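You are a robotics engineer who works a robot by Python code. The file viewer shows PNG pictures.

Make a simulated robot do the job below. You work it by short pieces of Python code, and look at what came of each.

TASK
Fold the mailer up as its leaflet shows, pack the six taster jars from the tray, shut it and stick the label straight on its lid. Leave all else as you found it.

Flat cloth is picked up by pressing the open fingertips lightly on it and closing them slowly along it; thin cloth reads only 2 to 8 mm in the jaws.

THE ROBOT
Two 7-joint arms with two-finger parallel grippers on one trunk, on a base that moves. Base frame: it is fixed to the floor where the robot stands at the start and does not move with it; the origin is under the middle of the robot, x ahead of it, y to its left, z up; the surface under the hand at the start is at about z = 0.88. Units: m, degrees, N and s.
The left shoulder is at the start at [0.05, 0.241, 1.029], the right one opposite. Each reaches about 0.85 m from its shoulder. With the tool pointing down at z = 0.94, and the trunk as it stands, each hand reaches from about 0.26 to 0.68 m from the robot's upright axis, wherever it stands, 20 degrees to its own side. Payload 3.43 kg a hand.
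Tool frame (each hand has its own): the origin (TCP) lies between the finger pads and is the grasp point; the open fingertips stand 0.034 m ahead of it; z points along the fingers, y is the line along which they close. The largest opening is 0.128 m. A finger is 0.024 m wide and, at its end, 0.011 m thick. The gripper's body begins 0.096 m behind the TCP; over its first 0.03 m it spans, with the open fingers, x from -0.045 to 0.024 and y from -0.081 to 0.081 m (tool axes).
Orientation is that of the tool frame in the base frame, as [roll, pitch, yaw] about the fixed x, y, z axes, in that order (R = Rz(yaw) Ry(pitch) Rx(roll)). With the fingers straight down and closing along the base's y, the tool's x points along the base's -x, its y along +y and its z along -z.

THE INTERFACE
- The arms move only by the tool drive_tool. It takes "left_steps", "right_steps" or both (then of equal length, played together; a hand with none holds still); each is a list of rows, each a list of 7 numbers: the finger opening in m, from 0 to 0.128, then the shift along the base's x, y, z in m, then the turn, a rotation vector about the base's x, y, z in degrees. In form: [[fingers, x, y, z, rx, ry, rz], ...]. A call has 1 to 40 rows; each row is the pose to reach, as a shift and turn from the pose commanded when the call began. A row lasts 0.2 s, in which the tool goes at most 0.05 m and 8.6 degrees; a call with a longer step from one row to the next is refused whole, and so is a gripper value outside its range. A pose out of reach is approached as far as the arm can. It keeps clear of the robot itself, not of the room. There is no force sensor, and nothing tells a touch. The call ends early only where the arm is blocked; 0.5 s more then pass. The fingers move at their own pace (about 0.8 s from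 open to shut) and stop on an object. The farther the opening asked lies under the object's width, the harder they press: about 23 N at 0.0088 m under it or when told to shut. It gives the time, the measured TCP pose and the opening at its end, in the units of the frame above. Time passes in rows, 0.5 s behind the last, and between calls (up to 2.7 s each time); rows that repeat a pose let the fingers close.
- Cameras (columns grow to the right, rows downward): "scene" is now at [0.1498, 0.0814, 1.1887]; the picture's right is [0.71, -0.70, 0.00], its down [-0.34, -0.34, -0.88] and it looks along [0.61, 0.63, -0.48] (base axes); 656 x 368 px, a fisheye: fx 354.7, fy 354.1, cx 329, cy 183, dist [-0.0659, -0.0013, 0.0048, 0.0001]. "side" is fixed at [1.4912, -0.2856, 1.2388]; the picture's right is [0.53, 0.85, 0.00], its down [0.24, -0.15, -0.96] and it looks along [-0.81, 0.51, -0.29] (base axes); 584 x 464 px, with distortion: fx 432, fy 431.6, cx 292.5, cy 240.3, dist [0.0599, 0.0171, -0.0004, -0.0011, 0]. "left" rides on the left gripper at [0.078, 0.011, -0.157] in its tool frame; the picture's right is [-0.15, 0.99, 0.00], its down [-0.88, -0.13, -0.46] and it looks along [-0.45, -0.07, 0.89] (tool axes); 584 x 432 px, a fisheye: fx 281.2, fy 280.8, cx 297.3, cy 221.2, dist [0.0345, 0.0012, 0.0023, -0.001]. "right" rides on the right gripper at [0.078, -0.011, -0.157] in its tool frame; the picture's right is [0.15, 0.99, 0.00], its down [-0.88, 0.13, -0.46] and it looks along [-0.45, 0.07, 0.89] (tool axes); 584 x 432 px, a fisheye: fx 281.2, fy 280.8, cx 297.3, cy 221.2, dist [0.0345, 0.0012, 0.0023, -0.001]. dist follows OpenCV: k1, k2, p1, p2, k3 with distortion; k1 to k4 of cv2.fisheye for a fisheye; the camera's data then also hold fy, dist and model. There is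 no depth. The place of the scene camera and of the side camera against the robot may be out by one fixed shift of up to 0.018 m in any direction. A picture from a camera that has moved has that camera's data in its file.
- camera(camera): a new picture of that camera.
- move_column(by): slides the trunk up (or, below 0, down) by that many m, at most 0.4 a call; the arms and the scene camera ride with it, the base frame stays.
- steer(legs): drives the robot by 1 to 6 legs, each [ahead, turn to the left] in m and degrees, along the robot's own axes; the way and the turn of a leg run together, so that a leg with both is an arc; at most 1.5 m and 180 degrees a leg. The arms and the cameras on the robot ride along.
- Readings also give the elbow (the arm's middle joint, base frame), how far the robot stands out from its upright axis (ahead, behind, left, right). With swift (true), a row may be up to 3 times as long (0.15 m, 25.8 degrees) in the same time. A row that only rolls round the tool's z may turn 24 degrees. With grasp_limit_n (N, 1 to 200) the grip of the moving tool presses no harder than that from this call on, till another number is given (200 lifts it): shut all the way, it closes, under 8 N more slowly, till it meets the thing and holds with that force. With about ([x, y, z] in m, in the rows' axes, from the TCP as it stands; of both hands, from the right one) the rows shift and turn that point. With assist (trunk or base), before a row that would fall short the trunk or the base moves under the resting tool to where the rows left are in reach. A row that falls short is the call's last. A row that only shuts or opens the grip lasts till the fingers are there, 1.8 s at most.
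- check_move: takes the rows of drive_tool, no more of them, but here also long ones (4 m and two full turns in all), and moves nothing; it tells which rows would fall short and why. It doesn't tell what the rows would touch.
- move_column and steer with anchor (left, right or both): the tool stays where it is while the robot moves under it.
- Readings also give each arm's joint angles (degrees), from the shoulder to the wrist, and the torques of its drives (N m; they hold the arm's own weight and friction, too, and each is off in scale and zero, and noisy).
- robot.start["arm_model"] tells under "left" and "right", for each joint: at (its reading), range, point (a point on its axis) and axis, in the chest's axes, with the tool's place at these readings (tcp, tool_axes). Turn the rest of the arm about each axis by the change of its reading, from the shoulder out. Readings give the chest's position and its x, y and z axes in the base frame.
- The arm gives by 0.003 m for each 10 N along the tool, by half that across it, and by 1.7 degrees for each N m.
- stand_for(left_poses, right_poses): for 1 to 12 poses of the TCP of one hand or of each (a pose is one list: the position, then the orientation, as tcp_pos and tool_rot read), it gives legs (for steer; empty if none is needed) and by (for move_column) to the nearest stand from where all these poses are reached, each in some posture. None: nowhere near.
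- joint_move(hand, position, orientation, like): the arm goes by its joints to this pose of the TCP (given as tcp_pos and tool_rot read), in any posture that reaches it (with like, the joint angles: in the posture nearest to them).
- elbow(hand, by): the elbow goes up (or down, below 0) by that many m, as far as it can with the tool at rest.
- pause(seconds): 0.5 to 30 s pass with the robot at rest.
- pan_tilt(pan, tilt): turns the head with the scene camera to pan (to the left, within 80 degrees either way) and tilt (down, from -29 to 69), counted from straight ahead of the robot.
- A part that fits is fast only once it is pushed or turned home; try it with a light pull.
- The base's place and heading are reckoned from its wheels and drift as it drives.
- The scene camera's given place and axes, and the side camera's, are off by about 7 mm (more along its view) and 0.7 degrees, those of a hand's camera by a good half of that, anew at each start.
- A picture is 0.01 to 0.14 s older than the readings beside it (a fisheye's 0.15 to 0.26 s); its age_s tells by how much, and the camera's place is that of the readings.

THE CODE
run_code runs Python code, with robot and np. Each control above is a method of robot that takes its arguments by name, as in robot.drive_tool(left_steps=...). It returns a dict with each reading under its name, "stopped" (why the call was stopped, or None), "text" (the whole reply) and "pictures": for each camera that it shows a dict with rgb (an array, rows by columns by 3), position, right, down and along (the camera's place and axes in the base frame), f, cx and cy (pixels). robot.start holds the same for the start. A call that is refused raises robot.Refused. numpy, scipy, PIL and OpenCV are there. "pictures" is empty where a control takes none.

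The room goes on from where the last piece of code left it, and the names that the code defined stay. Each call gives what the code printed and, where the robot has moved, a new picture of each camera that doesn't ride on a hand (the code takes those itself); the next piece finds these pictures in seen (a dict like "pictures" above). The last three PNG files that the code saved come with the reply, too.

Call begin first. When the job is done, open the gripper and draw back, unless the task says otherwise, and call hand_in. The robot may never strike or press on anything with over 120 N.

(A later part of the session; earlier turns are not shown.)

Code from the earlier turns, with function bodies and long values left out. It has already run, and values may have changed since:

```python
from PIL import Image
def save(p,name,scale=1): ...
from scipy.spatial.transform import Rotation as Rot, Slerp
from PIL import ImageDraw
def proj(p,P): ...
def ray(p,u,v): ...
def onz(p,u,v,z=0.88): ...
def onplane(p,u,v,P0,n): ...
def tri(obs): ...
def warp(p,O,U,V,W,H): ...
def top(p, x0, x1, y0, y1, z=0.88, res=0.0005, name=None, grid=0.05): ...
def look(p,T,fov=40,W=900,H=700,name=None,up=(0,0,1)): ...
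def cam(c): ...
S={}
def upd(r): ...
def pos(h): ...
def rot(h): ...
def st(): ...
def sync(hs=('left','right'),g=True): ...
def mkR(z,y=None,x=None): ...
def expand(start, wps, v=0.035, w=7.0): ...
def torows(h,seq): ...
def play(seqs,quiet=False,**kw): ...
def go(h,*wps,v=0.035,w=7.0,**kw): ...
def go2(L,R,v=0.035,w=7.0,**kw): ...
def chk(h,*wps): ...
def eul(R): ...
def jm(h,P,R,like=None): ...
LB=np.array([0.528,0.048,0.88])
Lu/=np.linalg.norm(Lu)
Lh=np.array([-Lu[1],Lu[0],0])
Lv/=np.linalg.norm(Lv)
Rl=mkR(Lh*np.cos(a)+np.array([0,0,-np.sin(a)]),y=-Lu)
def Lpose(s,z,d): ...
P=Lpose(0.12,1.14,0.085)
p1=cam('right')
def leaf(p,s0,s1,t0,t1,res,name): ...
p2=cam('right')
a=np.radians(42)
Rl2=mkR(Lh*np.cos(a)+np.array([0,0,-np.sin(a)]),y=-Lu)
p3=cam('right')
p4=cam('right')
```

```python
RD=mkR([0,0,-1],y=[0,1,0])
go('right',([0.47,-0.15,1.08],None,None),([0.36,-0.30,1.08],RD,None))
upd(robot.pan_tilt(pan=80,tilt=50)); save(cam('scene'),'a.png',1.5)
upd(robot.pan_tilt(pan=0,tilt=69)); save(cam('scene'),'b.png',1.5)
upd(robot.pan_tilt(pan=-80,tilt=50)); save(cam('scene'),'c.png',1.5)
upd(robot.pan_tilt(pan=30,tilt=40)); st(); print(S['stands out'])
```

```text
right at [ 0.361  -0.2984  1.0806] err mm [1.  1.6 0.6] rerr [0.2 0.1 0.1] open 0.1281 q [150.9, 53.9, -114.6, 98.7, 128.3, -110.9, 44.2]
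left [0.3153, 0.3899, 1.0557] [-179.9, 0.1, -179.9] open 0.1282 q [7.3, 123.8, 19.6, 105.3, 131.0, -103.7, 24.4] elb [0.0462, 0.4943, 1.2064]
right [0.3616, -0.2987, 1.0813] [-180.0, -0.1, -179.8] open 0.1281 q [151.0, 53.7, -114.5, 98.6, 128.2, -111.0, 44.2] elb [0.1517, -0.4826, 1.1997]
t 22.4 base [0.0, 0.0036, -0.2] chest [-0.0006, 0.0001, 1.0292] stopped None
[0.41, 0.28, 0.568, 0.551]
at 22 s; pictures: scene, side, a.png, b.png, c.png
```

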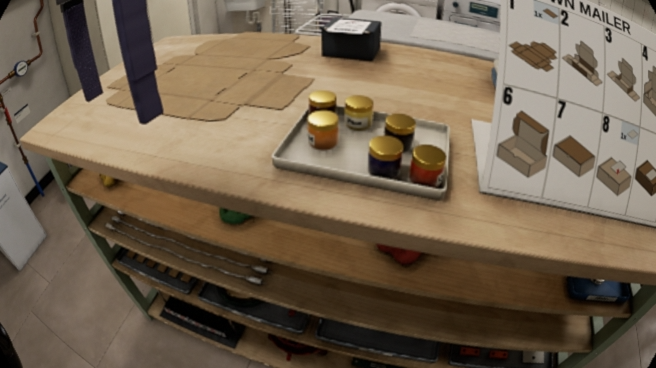

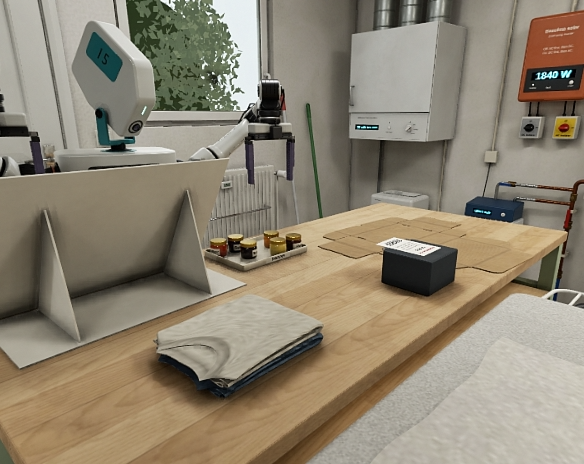

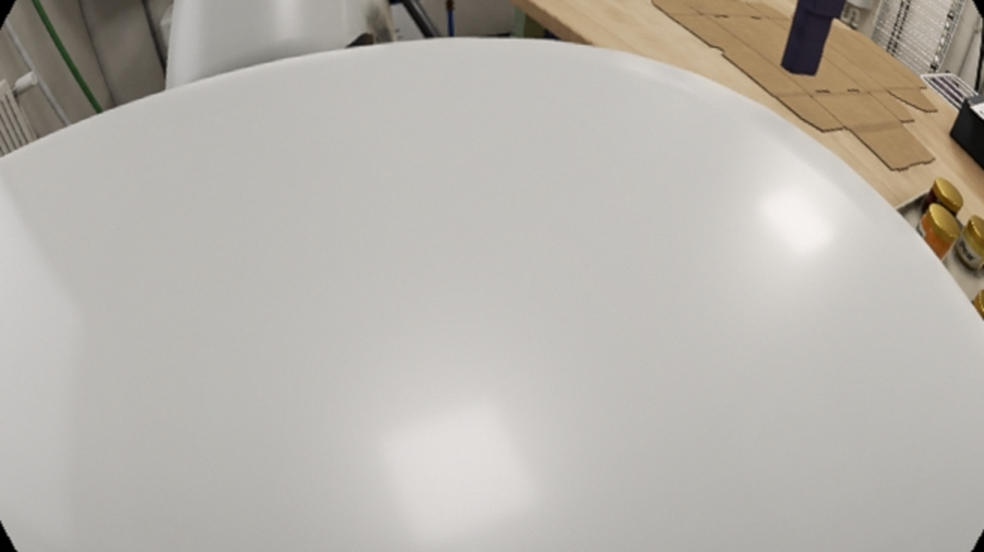

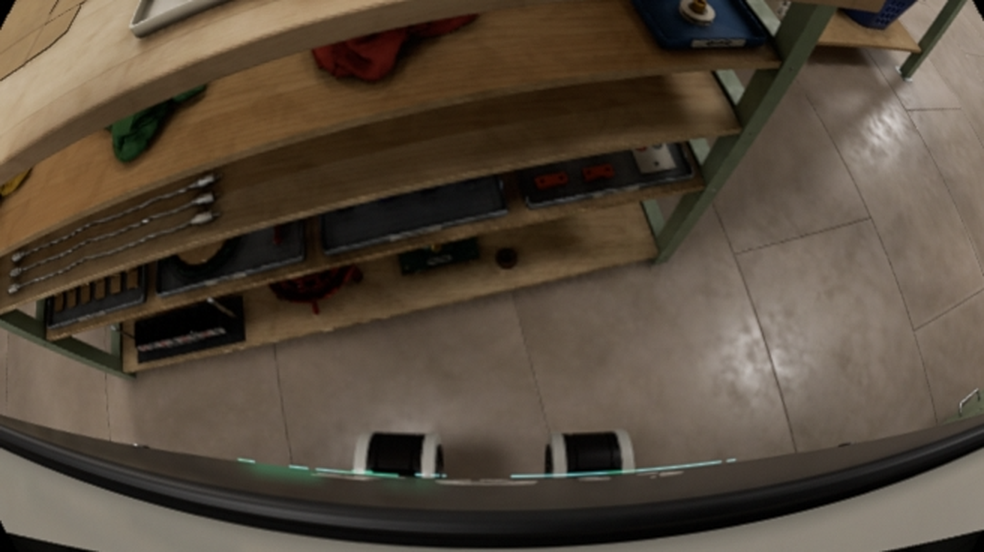

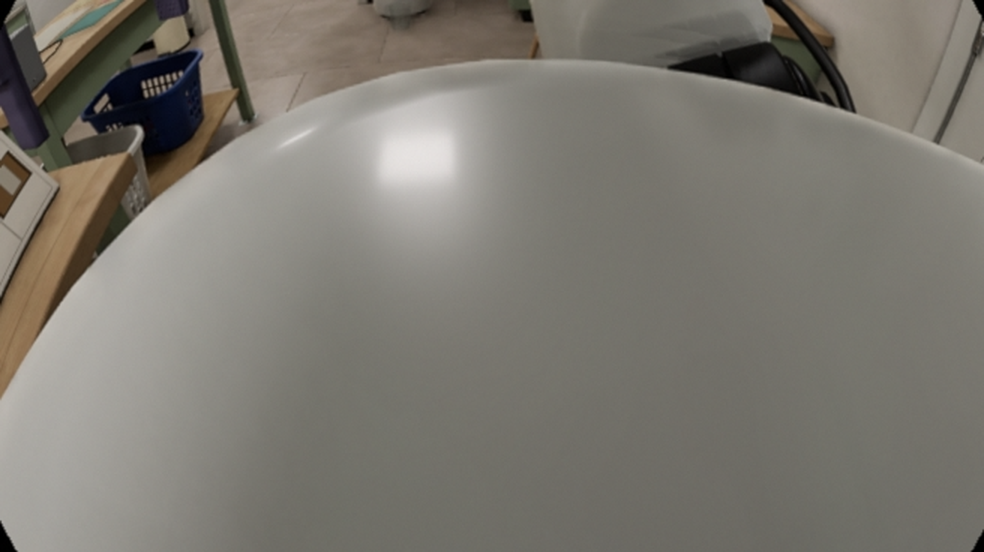

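```python
upd(robot.pan_tilt(pan=80,tilt=10)); q=cam('scene'); save(q,'a.png',1.5)
pl=cam('left'); top(pl,-1.2,0.8,-0.8,1.8,z=0,res=0.003,name='b.png',grid=0.2)
upd(robot.pan_tilt(pan=-80,tilt=10)); q2=cam('scene'); save(q2,'c.png',1.5)
upd(robot.pan_tilt(pan=30,tilt=40))
```

```text
at 29 s; pictures: scene, side, a.png, b.png, c.png
```

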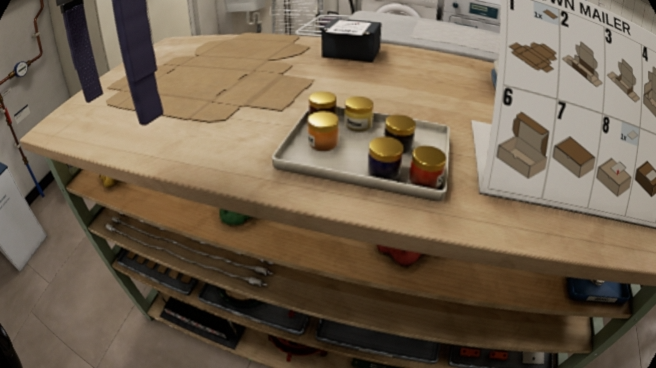

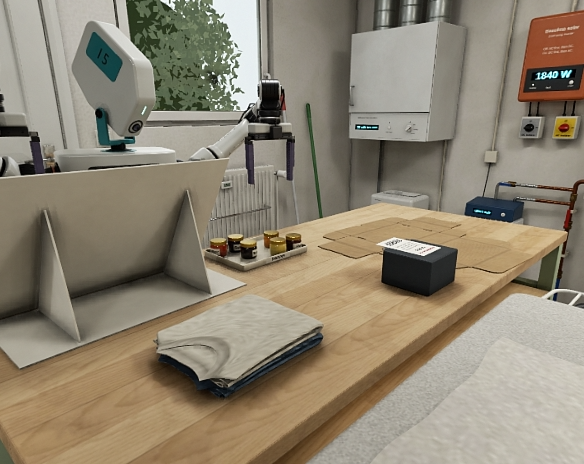

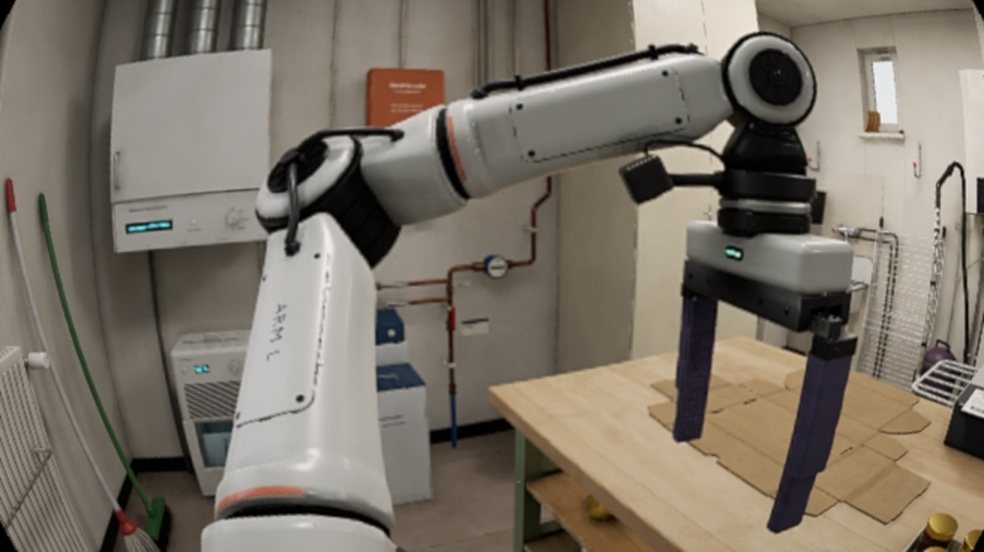

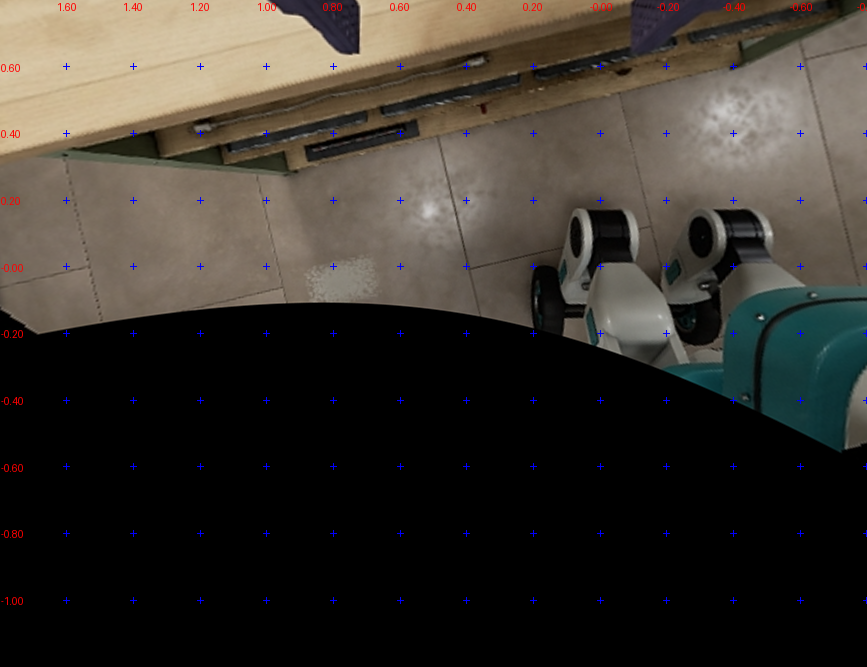

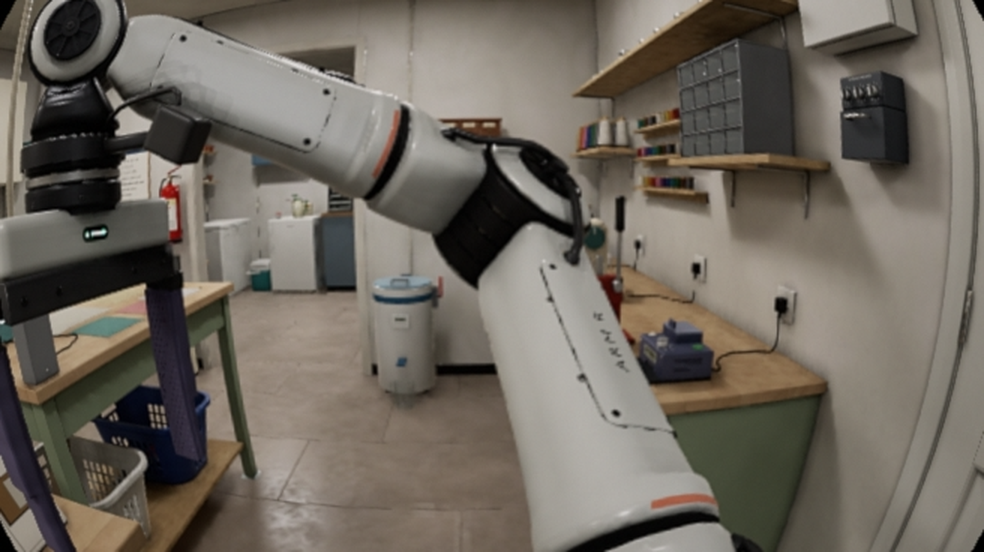

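```python
for uv in [(130,470),(110,520),(165,535),(400,505)]: print(onz(q,uv[0]/1.5,uv[1]/1.5,0))
sc=seen['scene']
e1=onz(sc,22,146); e2=onz(sc,640,268); print(e1,e2)
top(sc,0.2,1.1,-0.1,1.2,res=0.001,name='a.png',grid=0.1)
```

```text
[-1.3086  2.0502  0.    ]
[-1.2168  1.6217  0.    ]
[-0.9151  1.5896  0.    ]
[0.0248 1.8798 0.    ]
[0.2145 0.9167 0.88  ] [ 0.5143 -0.2384  0.88  ]
at 29 s; pictures: a.png
```

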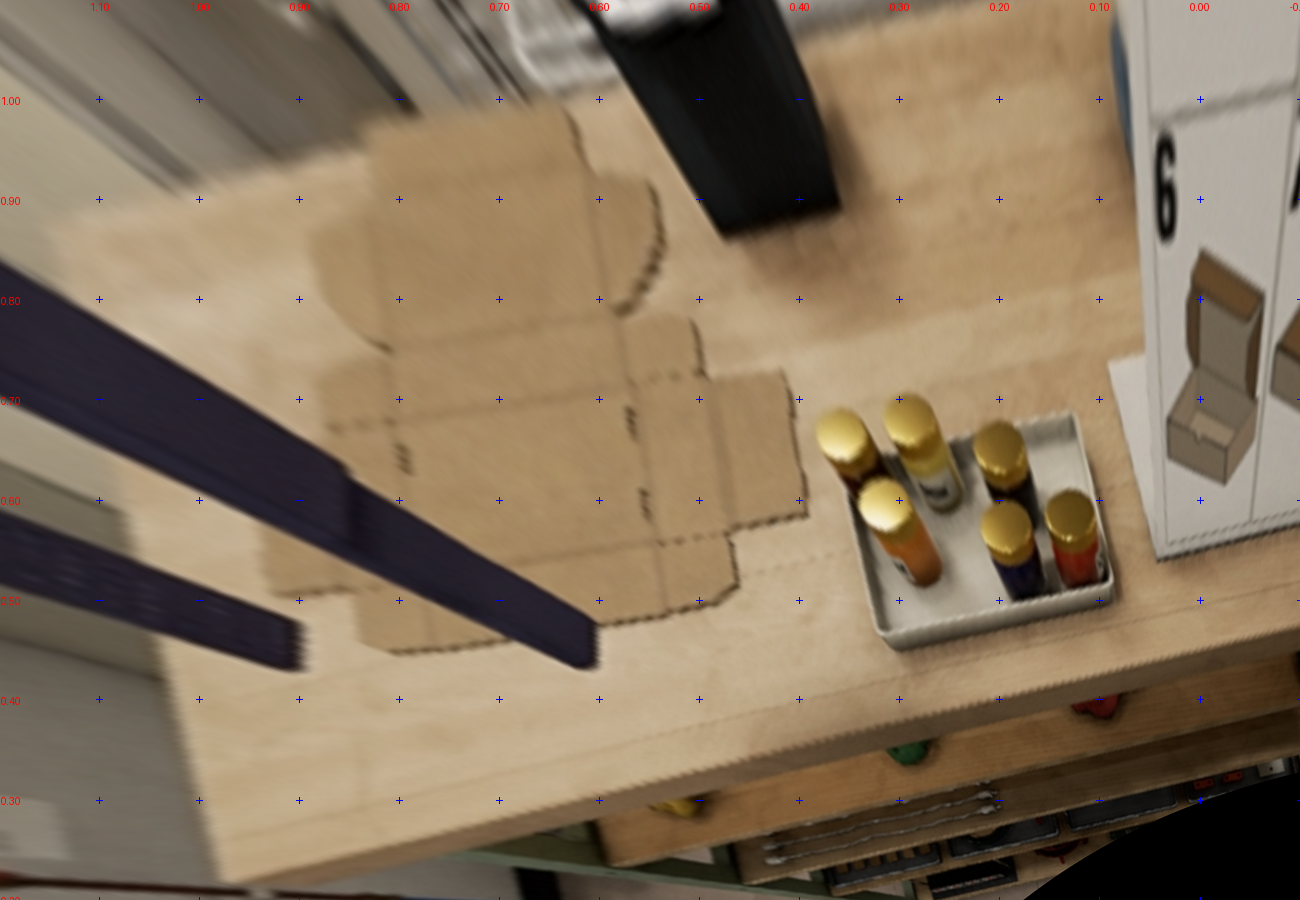

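```python
r=upd(robot.move_column(by=0.17)); 
r=upd(robot.steer(legs=[[0,91],[0.58,0],[0,-83]])); print(r['stopped']); sync(); st()
upd(robot.pan_tilt(pan=0,tilt=42)); sc=cam('scene'); save(sc,'a.png',2); print(sc['position'])
top(sc,0.3,1.05,0.25,1.05,res=0.0007,name='b.png',grid=0.05)
```

```text
None
left [0.2162, 1.0207, 1.2249] [-179.9, 0.1, -170.9] open 0.1282 q [7.2, 123.9, 19.6, 105.2, 131.0, -103.6, 24.3] elb [-0.0679, 1.0809, 1.3807]
right [0.3674, 0.3464, 1.2514] [179.8, 0.2, -170.9] open 0.1281 q [151.7, 53.6, -115.4, 98.6, 128.5, -110.5, 43.9] elb [0.1908, 0.1348, 1.3709]
t 42.5 base [-0.0357, 0.584, 8.6] chest [-0.0364, 0.5855, 1.1987] stopped None
[0.1352 0.6126 1.3335]
at 44 s; pictures: scene, side, a.png, b.png
```

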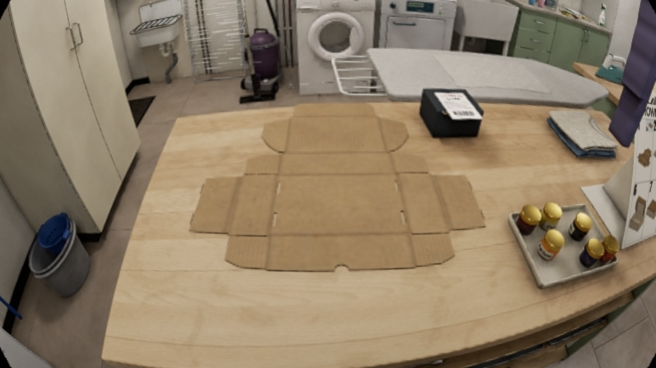

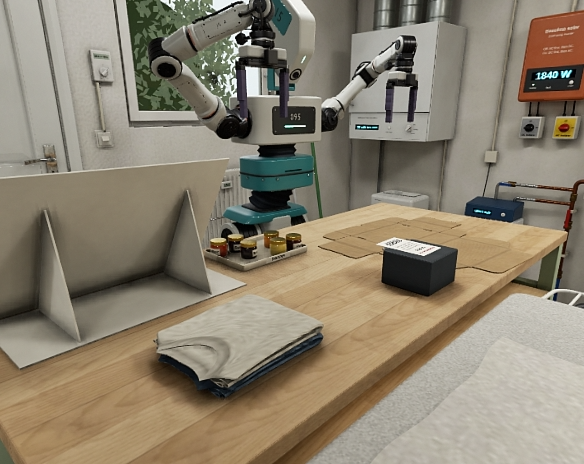

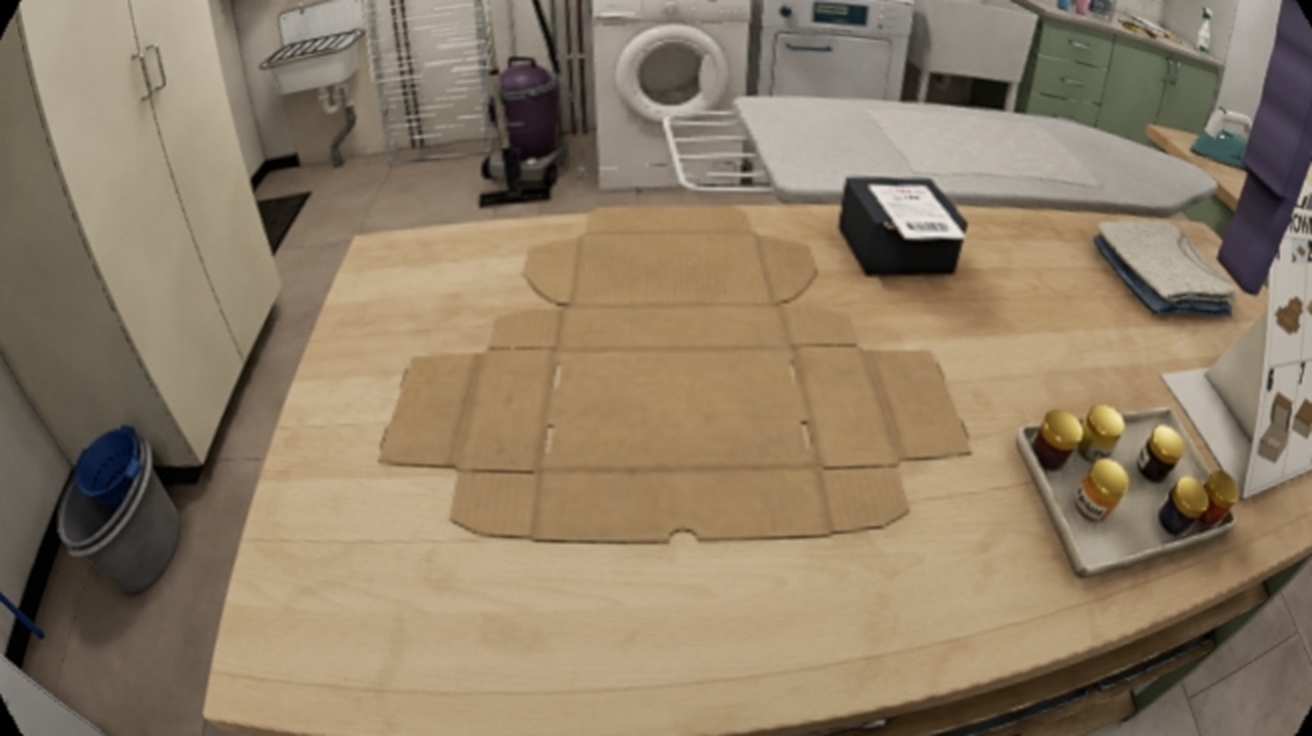

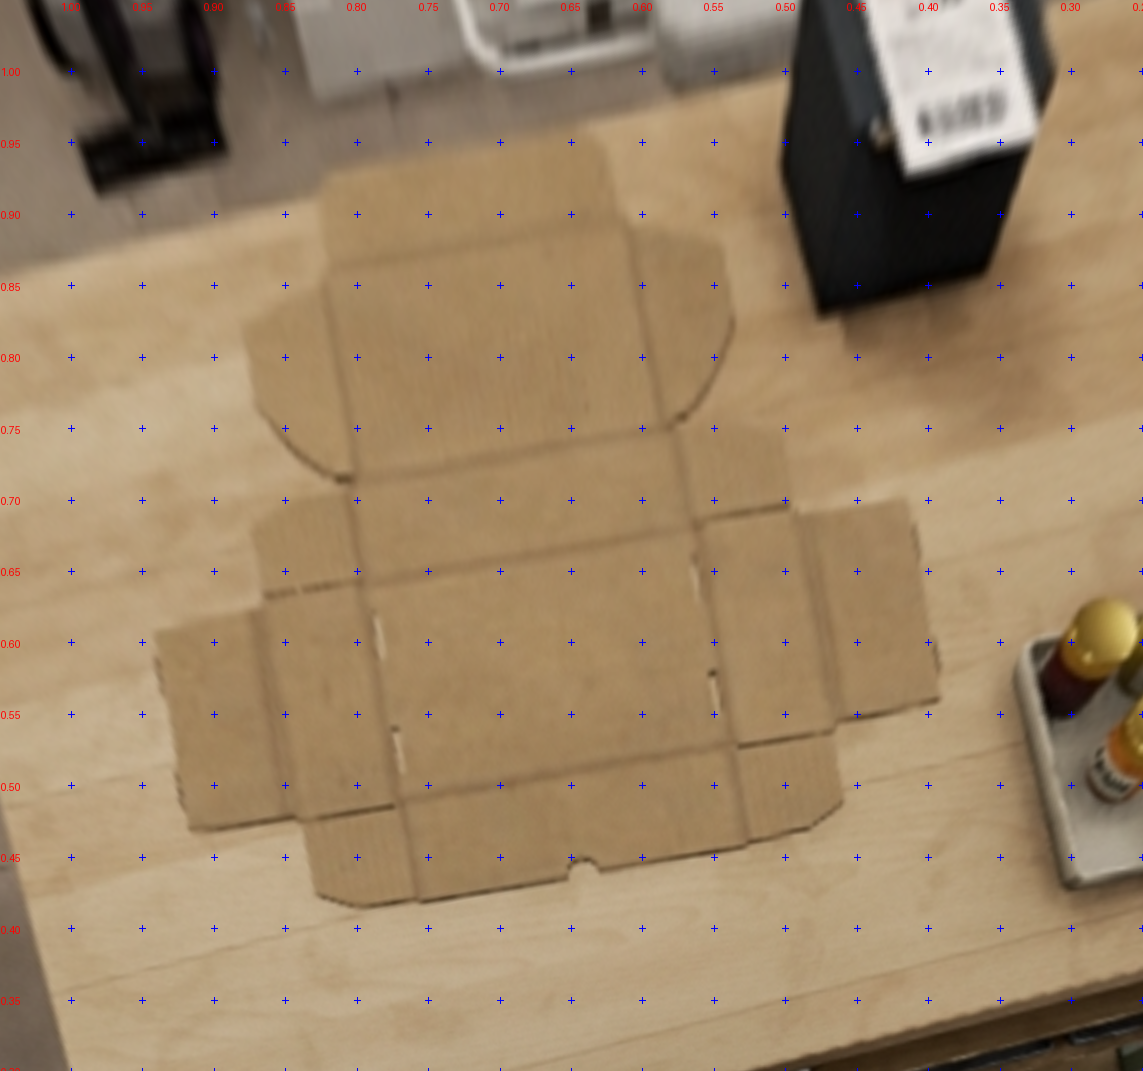

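```python
r=upd(robot.steer(legs=[[0,1],[0.08,0]])); print(r['stopped']); sync(); st()
AM=robot.start['arm_model']
def fk(h,q,full=False):
    m=AM[h]; T=np.eye(4); pts=[]; axs=[]
    for i in range(7):
        p=np.array(m['point'][i]); a=np.array(m['axis'][i]); a=a/np.linalg.norm(a)
        pts.append(T[:3,:3]@p+T[:3,3]); axs.append(T[:3,:3]@a)
        Rm=Rot.from_rotvec(a*np.radians(q[i]-m['at'][i])).as_matrix(); M=np.eye(4); M[:3,:3]=Rm; M[:3,3]=p-Rm@p; T=T@M
    P=T[:3,:3]@np.array(m['tcp'])+T[:3,3]; Rm=T[:3,:3]@np.array(m['tool_axes']).T
    C=np.array(S['chest axes']).T; c=np.array(S['chest position'])
    if full: return C@P+c,C@Rm,np.array(pts)@C.T+c,np.array(axs)@C.T
    return C@P+c,Rot.from_matrix(C@Rm)
for h in('left','right'):
    P,R=fk(h,S[h+'_joint angles']); print(P-pos(h),(R*rot(h).inv()).as_rotvec(degrees=True))
    print(fk(h,S[h+'_joint angles'],True)[2])
upd(robot.pan_tilt(pan=0,tilt=48)); sc=cam('scene')
top(sc,0.3,1.05,0.25,1.05,res=0.0007,name='b.png',grid=0.05)
```

```text
None
left [0.2874, 1.039, 1.2252] [180.0, 0.0, -169.9] open 0.1282 q [7.2, 123.9, 19.6, 105.2, 131.0, -103.6, 24.3] elb [0.0039, 1.0945, 1.3788]
right [0.4514, 0.3681, 1.2516] [179.8, 0.0, -169.9] open 0.1281 q [151.7, 53.6, -115.5, 98.7, 128.5, -110.5, 43.9] elb [0.2771, 0.1526, 1.3687]
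t 45.6 base [0.0444, 0.5993, 10.0] chest [0.0454, 0.5996, 1.1988] stopped None
[ 0.0012 -0.0003  0.0002] [-0.0292  0.0304  0.0143]
[[0.064  0.7823 1.1988]
 [0.0528 0.8457 1.1988]
 [0.033  0.9207 1.2503]
 [0.0053 1.0948 1.3782]
 [0.0964 1.0874 1.4135]
 [0.2887 1.0388 1.4614]
 [0.2887 1.0388 1.4064]]
[ 0.0017  0.0002 -0.0013] [-0.12   -0.0205  0.0898]
[[0.1253 0.4342 1.1988]
 [0.1365 0.3707 1.1988]
 [0.1753 0.3016 1.2474]
 [0.2782 0.1532 1.3694]
 [0.3411 0.2133 1.4148]
 [0.4532 0.3679 1.4863]
 [0.4532 0.368  1.4313]]
at 47 s; pictures: scene, side, b.png
```

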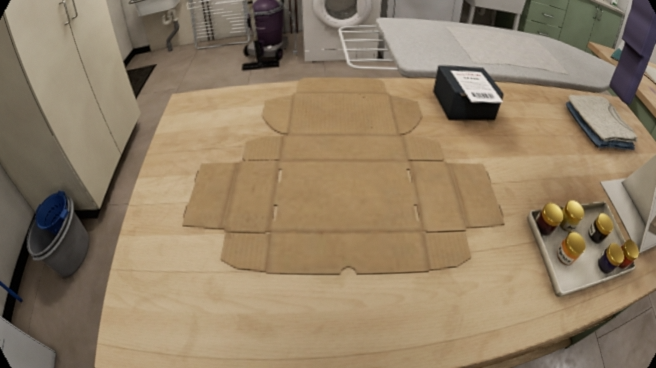

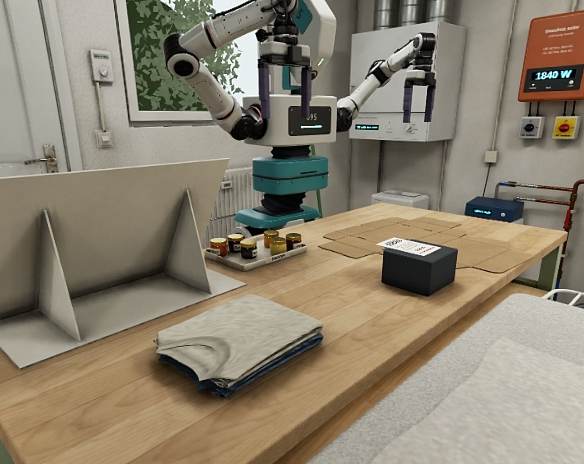

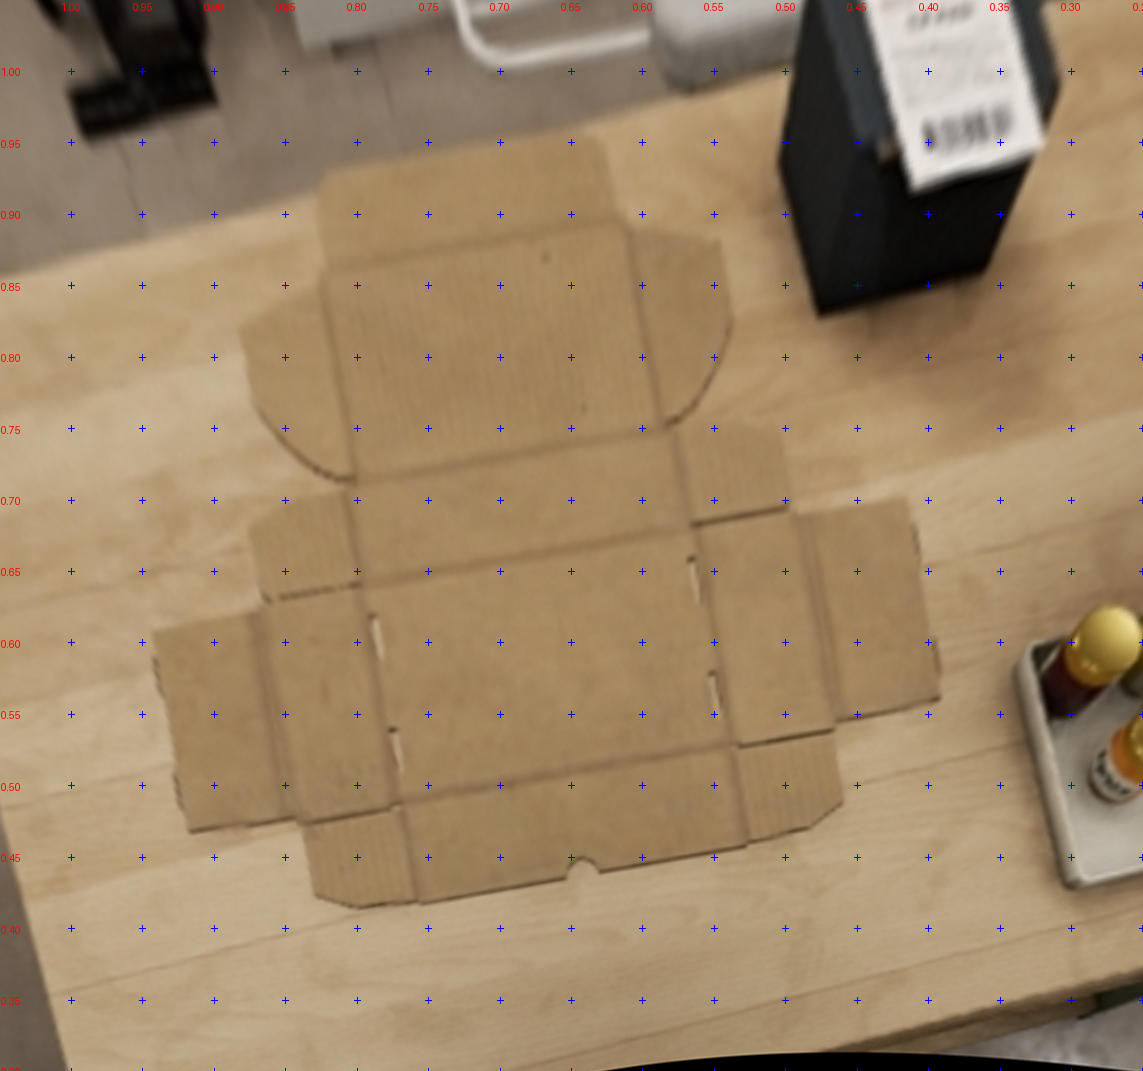

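```python
TZ=0.88
class Fr:
    def __init__(s,x,y,yaw): s.o=np.array([x,y,0.]); s.yaw=yaw; s.Rz=Rot.from_euler('z',yaw,degrees=True)
    def p(s,*a):
        a=np.array(a[0] if len(a)==1 else a,float); return s.Rz.apply(a)+s.o+np.array([0,0,TZ])
    def v(s,*a): return s.Rz.apply(np.array(a[0] if len(a)==1 else a,float))
    def R(s,R): return s.Rz*R
    def inv(s,P): return s.Rz.inv().apply(np.array(P,float)-s.o-np.array([0,0,TZ]))
    def sub(s,x,y,yaw):
        o=s.p(x,y,0); return Fr(o[0],o[1],s.yaw+yaw)
W=Fr(0.0444,0.5993,10.0)
def ftop(p,F,x0,x1,y0,y1,z=0.0,res=0.0005,name=None,grid=0.05,lines=None):
    Wd=int(round((y1-y0)/res)); H=int(round((x1-x0)/res))
    im=Image.fromarray(warp(p,F.p(x1,y1,z),F.v(0,-res,0),F.v(-res,0,0),Wd,H)); d=ImageDraw.Draw(im)
    if grid:
        for x in np.arange(np.ceil(x0/grid)*grid,x1,grid):
            d.text((1,(x1-x)/res-5),'%.0f'%(x*1000),fill=(255,0,0))
            for y in np.arange(np.ceil(y0/grid)*grid,y1,grid):
                u=(y1-y)/res; v=(x1-x)/res
                d.line([u-3,v,u+3,v],fill=(0,0,255)); d.line([u,v-3,u,v+3],fill=(0,0,255))
        for y in np.arange(np.ceil(y0/grid)*grid,y1,grid): d.text(((y1-y)/res-10,1),'%.0f'%(y*1000),fill=(255,0,0))
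    if name: im.save(name)
    return im
def ik(h,P,R,q0,it=200):
    lo,hi=np.array(AM[h]['range']).T; q=np.array(q0,float); Rm=R.as_matrix()
    for _ in range(it):
        p,Rc,pts,axs=fk(h,q,True)
        e=np.r_[P-p,0.25*Rot.from_matrix(Rm@Rc.T).as_rotvec()]
        if np.linalg.norm(e)<2e-4: break
        J=np.r_[np.cross(axs,p-pts).T,0.25*axs.T]
        free=np.ones(7)
        for _2 in range(3):
            Jf=J*free; dq=np.degrees(Jf.T@np.linalg.solve(Jf@Jf.T+1e-4*np.eye(6),e))
            bad=((q<=lo+1e-6)&(dq<0))|((q>=hi-1e-6)&(dq>0))
            if not bad.any(): break
            free[bad]=0
        dq*=min(1,15/(np.abs(dq).max()+1e-9)); q=np.clip(q+dq,lo,hi)
    return q,np.linalg.norm(e)
print(W.inv([0.585,0.667,0.88]), W.inv([0.345,0.35,0.88]), W.inv([0.30,0.52,0.88]))
RDw=W.R(RD)
chk('left',(W.p(0.50,0.13,0.16),RDw)); chk('right',(W.p(0.50,-0.17,0.16),RDw))
```

```text
[ 0.5441 -0.0272  0.    ] [ 0.2527 -0.2977  0.    ] [ 0.2379 -0.1225  0.    ]
left hand would fall short: row 1 (row 1: joint 1, 2 at its end (1 is at the shoulder); short by 0.036 m and 0.0 degrees; another posture of the arm reaches the last pose; with assist the robot looks for a place from which the rows are in reach)
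every row is in reach
at 47 s; pictures: scene, side
```

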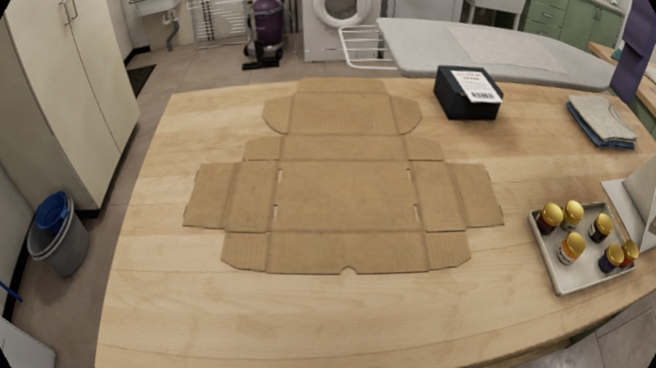

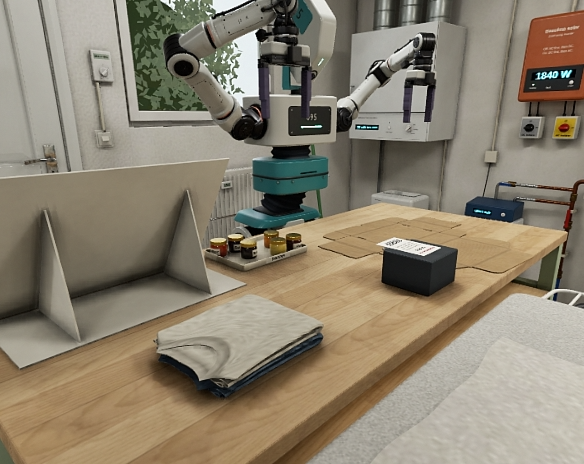

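```python
go('right',(W.p(0.50,-0.17,0.16),RDw,None))
qr=np.array(S['right_joint angles'])
for sg in ([1,1,1,1,1,1,1],[1,1,-1,1,-1,1,-1],[1,1,1,1,1,1,-1]):
    P,R=fk('left',qr*sg); print(sg,W.inv(P),(R*RDw.inv()).as_rotvec(degrees=True))
```

```text
right at [0.5669 0.5186 1.0409] err mm [ 0.6 -0.1  0.9] rerr [0.1 0.  0.1] open 0.1281 q [120.3, 30.4, -120.0, 89.4, 116.6, -78.0, 49.0]
[1, 1, 1, 1, 1, 1, 1] [0.5004 0.1709 0.1602] [-0.1015 -0.0647 -0.2627]
[1, 1, -1, 1, -1, 1, -1] [0.3105 0.5455 0.0492] [-30.1105  -5.2206  52.754 ]
[1, 1, 1, 1, 1, 1, -1] [0.5005 0.1708 0.1602] [ -0.0154  -0.1342 -98.2627]
at 49 s; pictures: scene, side
```

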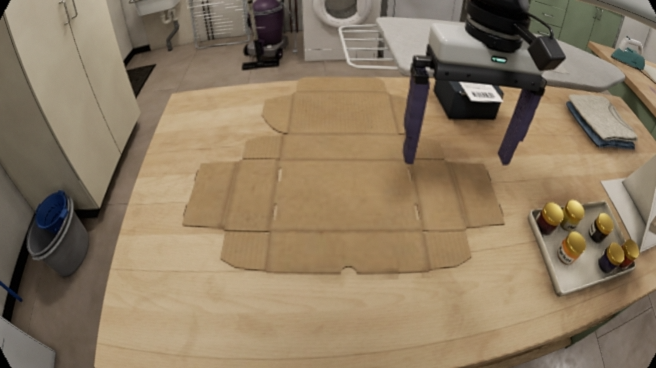

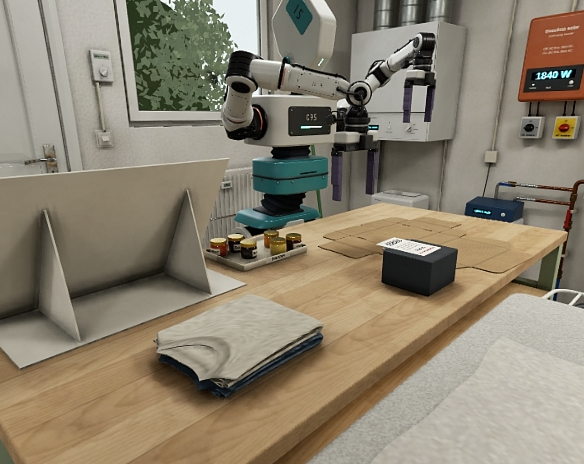

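```python
jm('left',W.p(0.45,0.25,0.24),RDw,like=[130,42,-117,95,120,-92,46])
go2([(W.p(0.62,0.13,0.13),RDw,None)],[(W.p(0.62,-0.18,0.13),RDw,None)])
robot.pause(seconds=0.5)
pl=cam('left'); pr=cam('right')
save(pl,'c.png',1.5)
ftop(pl,W,0.36,0.76,-0.08,0.30,res=0.0004,name='a.png')
ftop(pr,W,0.36,0.76,-0.35,0.03,res=0.0004,name='b.png')
```

```text
left jm [0.4446 0.9229 1.1197] err [ 0.4 -0.7 -0.3] q [127.9, 47.3, -112.5, 98.5, 115.4, -92.8, 46.7] elb [0.1952, 1.0855, 1.3335] None
left at [0.6317 0.8354 1.0089] err mm [-0.7  0.4 -1.1] rerr [-0.1  0.4 -0.2] open 0.1282 q [101.8, 8.7, -110.6, 42.5, 111.9, -86.7, 30.8]
right at [0.6863 0.5301 1.01  ] err mm [0.1 0.4 0. ] rerr [ 0.1 -0.1  0.1] open 0.1281 q [105.1, 14.7, -117.6, 47.2, 117.0, -83.3, 27.2]
at 56 s; pictures: scene, side, c.png, a.png, b.png
```

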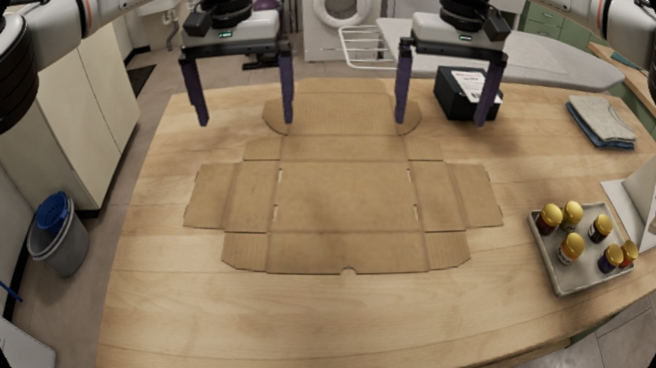

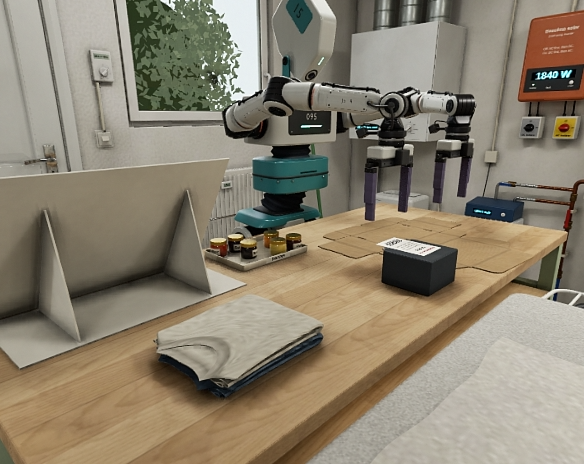

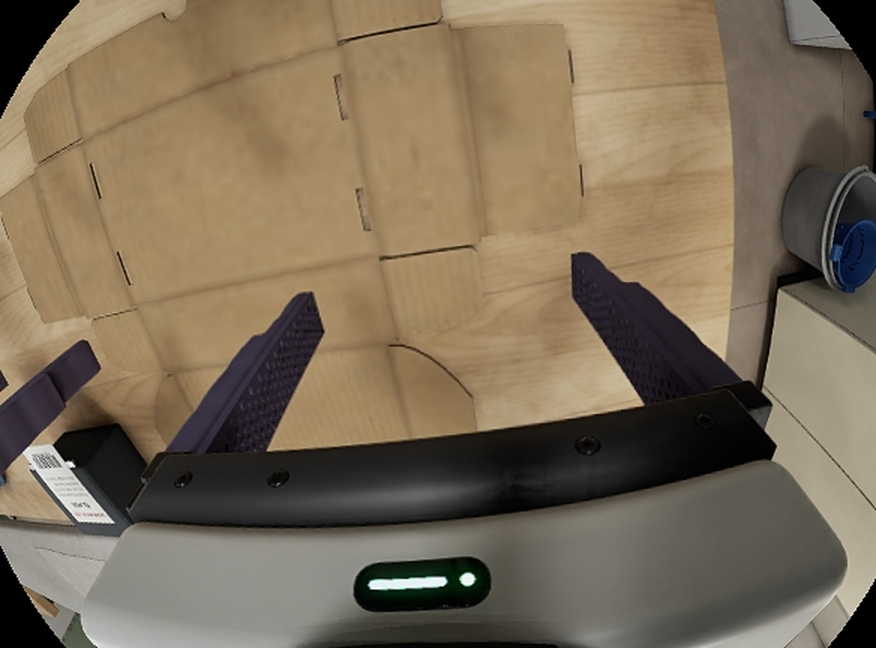

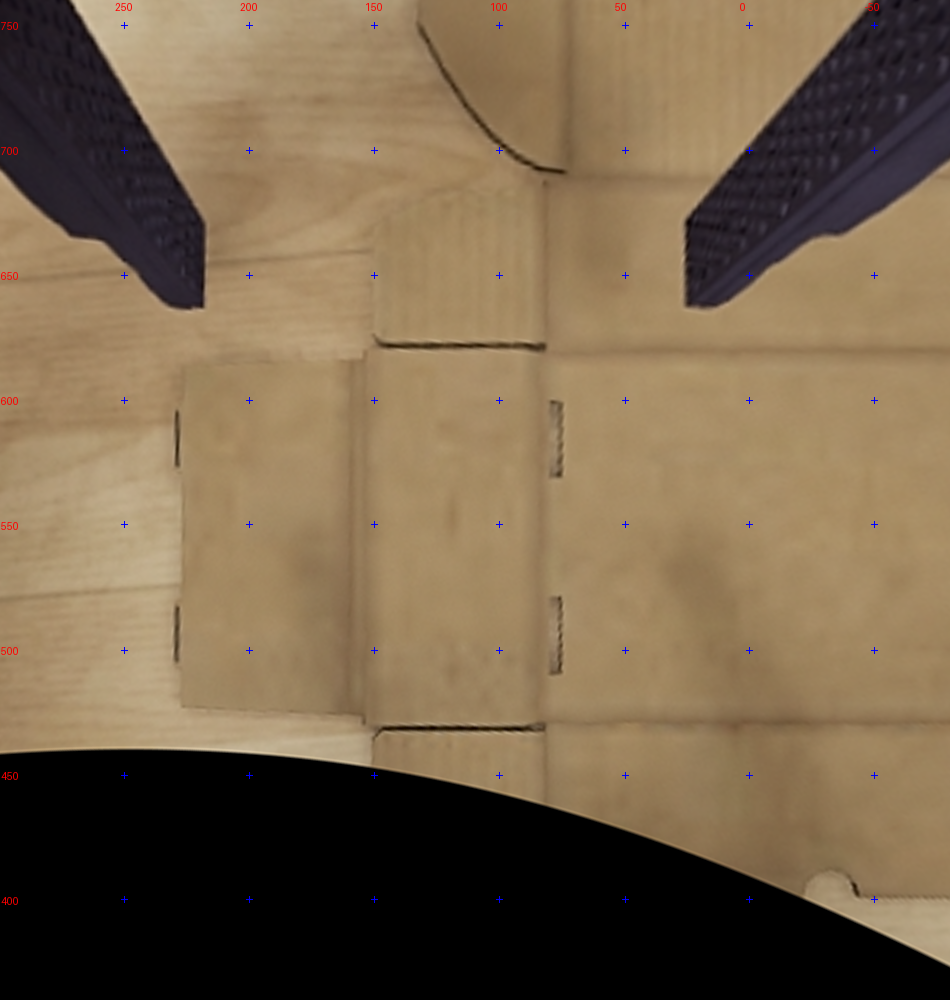

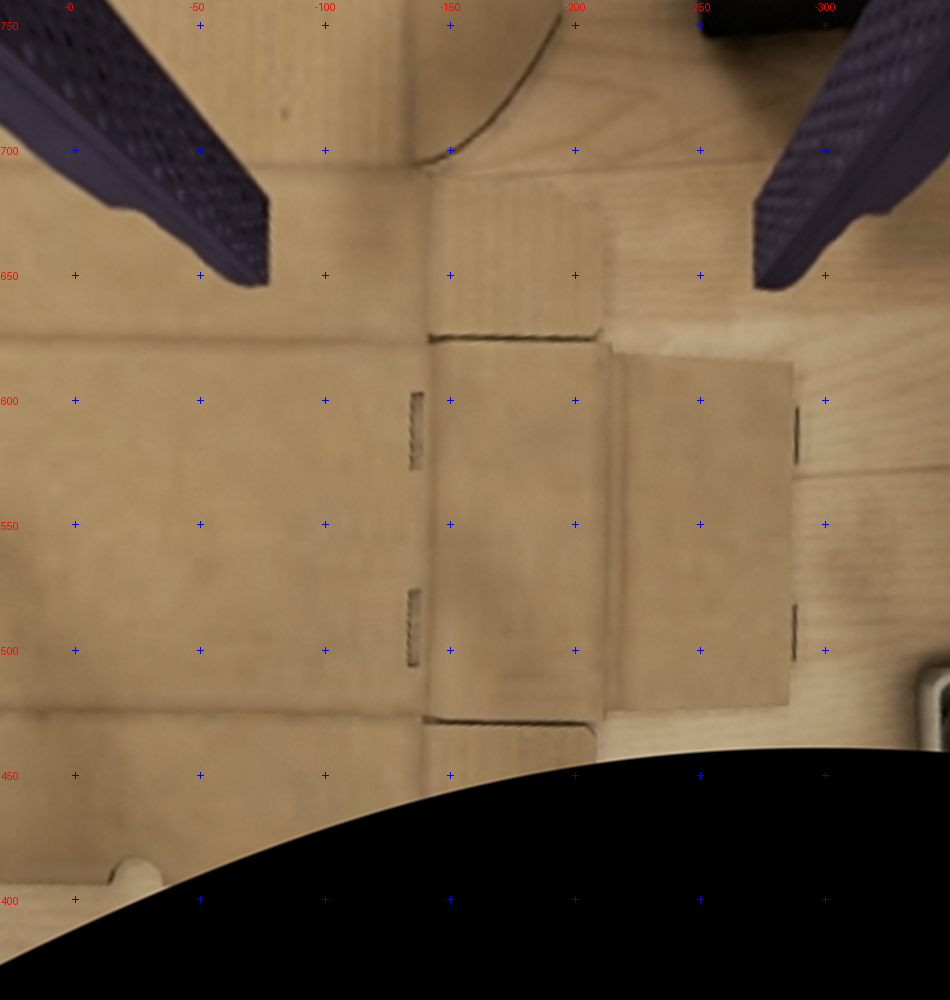

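```python
def probe(h,P,d,step=0.0015,n=20,thr=0.0016,R=None,verbose=True):
    d=np.array(d,float); d/=np.linalg.norm(d)
    go(h,(P,R,None),quiet=True); go(h,(P,None,None,2),quiet=True)
    e0=(np.array(P)-pos(h))@d; log=[]
    for i in range(1,n+1):
        Q=P+d*step*i; go(h,(Q,None,None,2),quiet=True)
        e=(Q-pos(h))@d-e0; log.append((round(float(pos(h)[2]),4),round(e*1000,1)))
        if e>thr: break
    if verbose: print(h,'e0',round(e0*1000,1),log)
    return pos(h)
go2([(W.p(0.45,0.13,0.13),RDw,0.0)],[(W.p(0.42,-0.18,0.13),RDw,0.0),(W.p(0.35,-0.15,0.07),RDw,0.0)])
print(S['right_joint torques'])
a=probe('right',W.p(0.35,-0.15,0.034+0.016),[0,0,-1]); print(S['right_joint torques'])
prt=cam('right'); save(prt,'a.png',1.5)
go('right',(W.p(0.35,-0.15,0.07),None,None))
```

```text
left at [0.4654 0.8067 1.0107] err mm [0.4 1.2 0.7] rerr [0.2 0.1 0.1] open 0.0 q [116.1, 30.5, -114.9, 101.2, 110.4, -76.0, 63.4]
right at [0.416  0.512  0.9517] err mm [ 0.9 -0.4  1.7] rerr [-0.3 -0.2  0.2] open 0.0 q [119.6, 36.3, -125.5, 126.0, 100.5, -63.5, 79.6]
[11.18, -0.46, 5.7, -1.27, 0.1, 0.05, -0.2]
right e0 0.1 [(0.9278, np.float64(-0.8)), (0.9273, np.float64(0.2)), (0.9253, np.float64(-0.3)), (0.923, np.float64(-1.1)), (0.9221, np.float64(-0.5)), (0.9217, np.float64(0.6)), (0.9179, np.float64(-1.7)), (0.9171, np.float64(-1.0)), (0.9171, np.float64(0.5)), (0.9142, np.float64(-0.9)), (0.9152, np.float64(1.6)), (0.9152, np.float64(3.1))]
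[9.57, -1.31, 4.44, -0.8, -0.03, 0.17, -0.22]
right at [0.4162 0.5119 0.9502] err mm [ 1.1 -0.5  0.2] rerr [-0.2 -0.1  0.2] open 0.0 q [116.2, 38.2, -121.5, 125.7, 98.9, -66.9, 79.9]
at 67 s; pictures: scene, side, a.png
```

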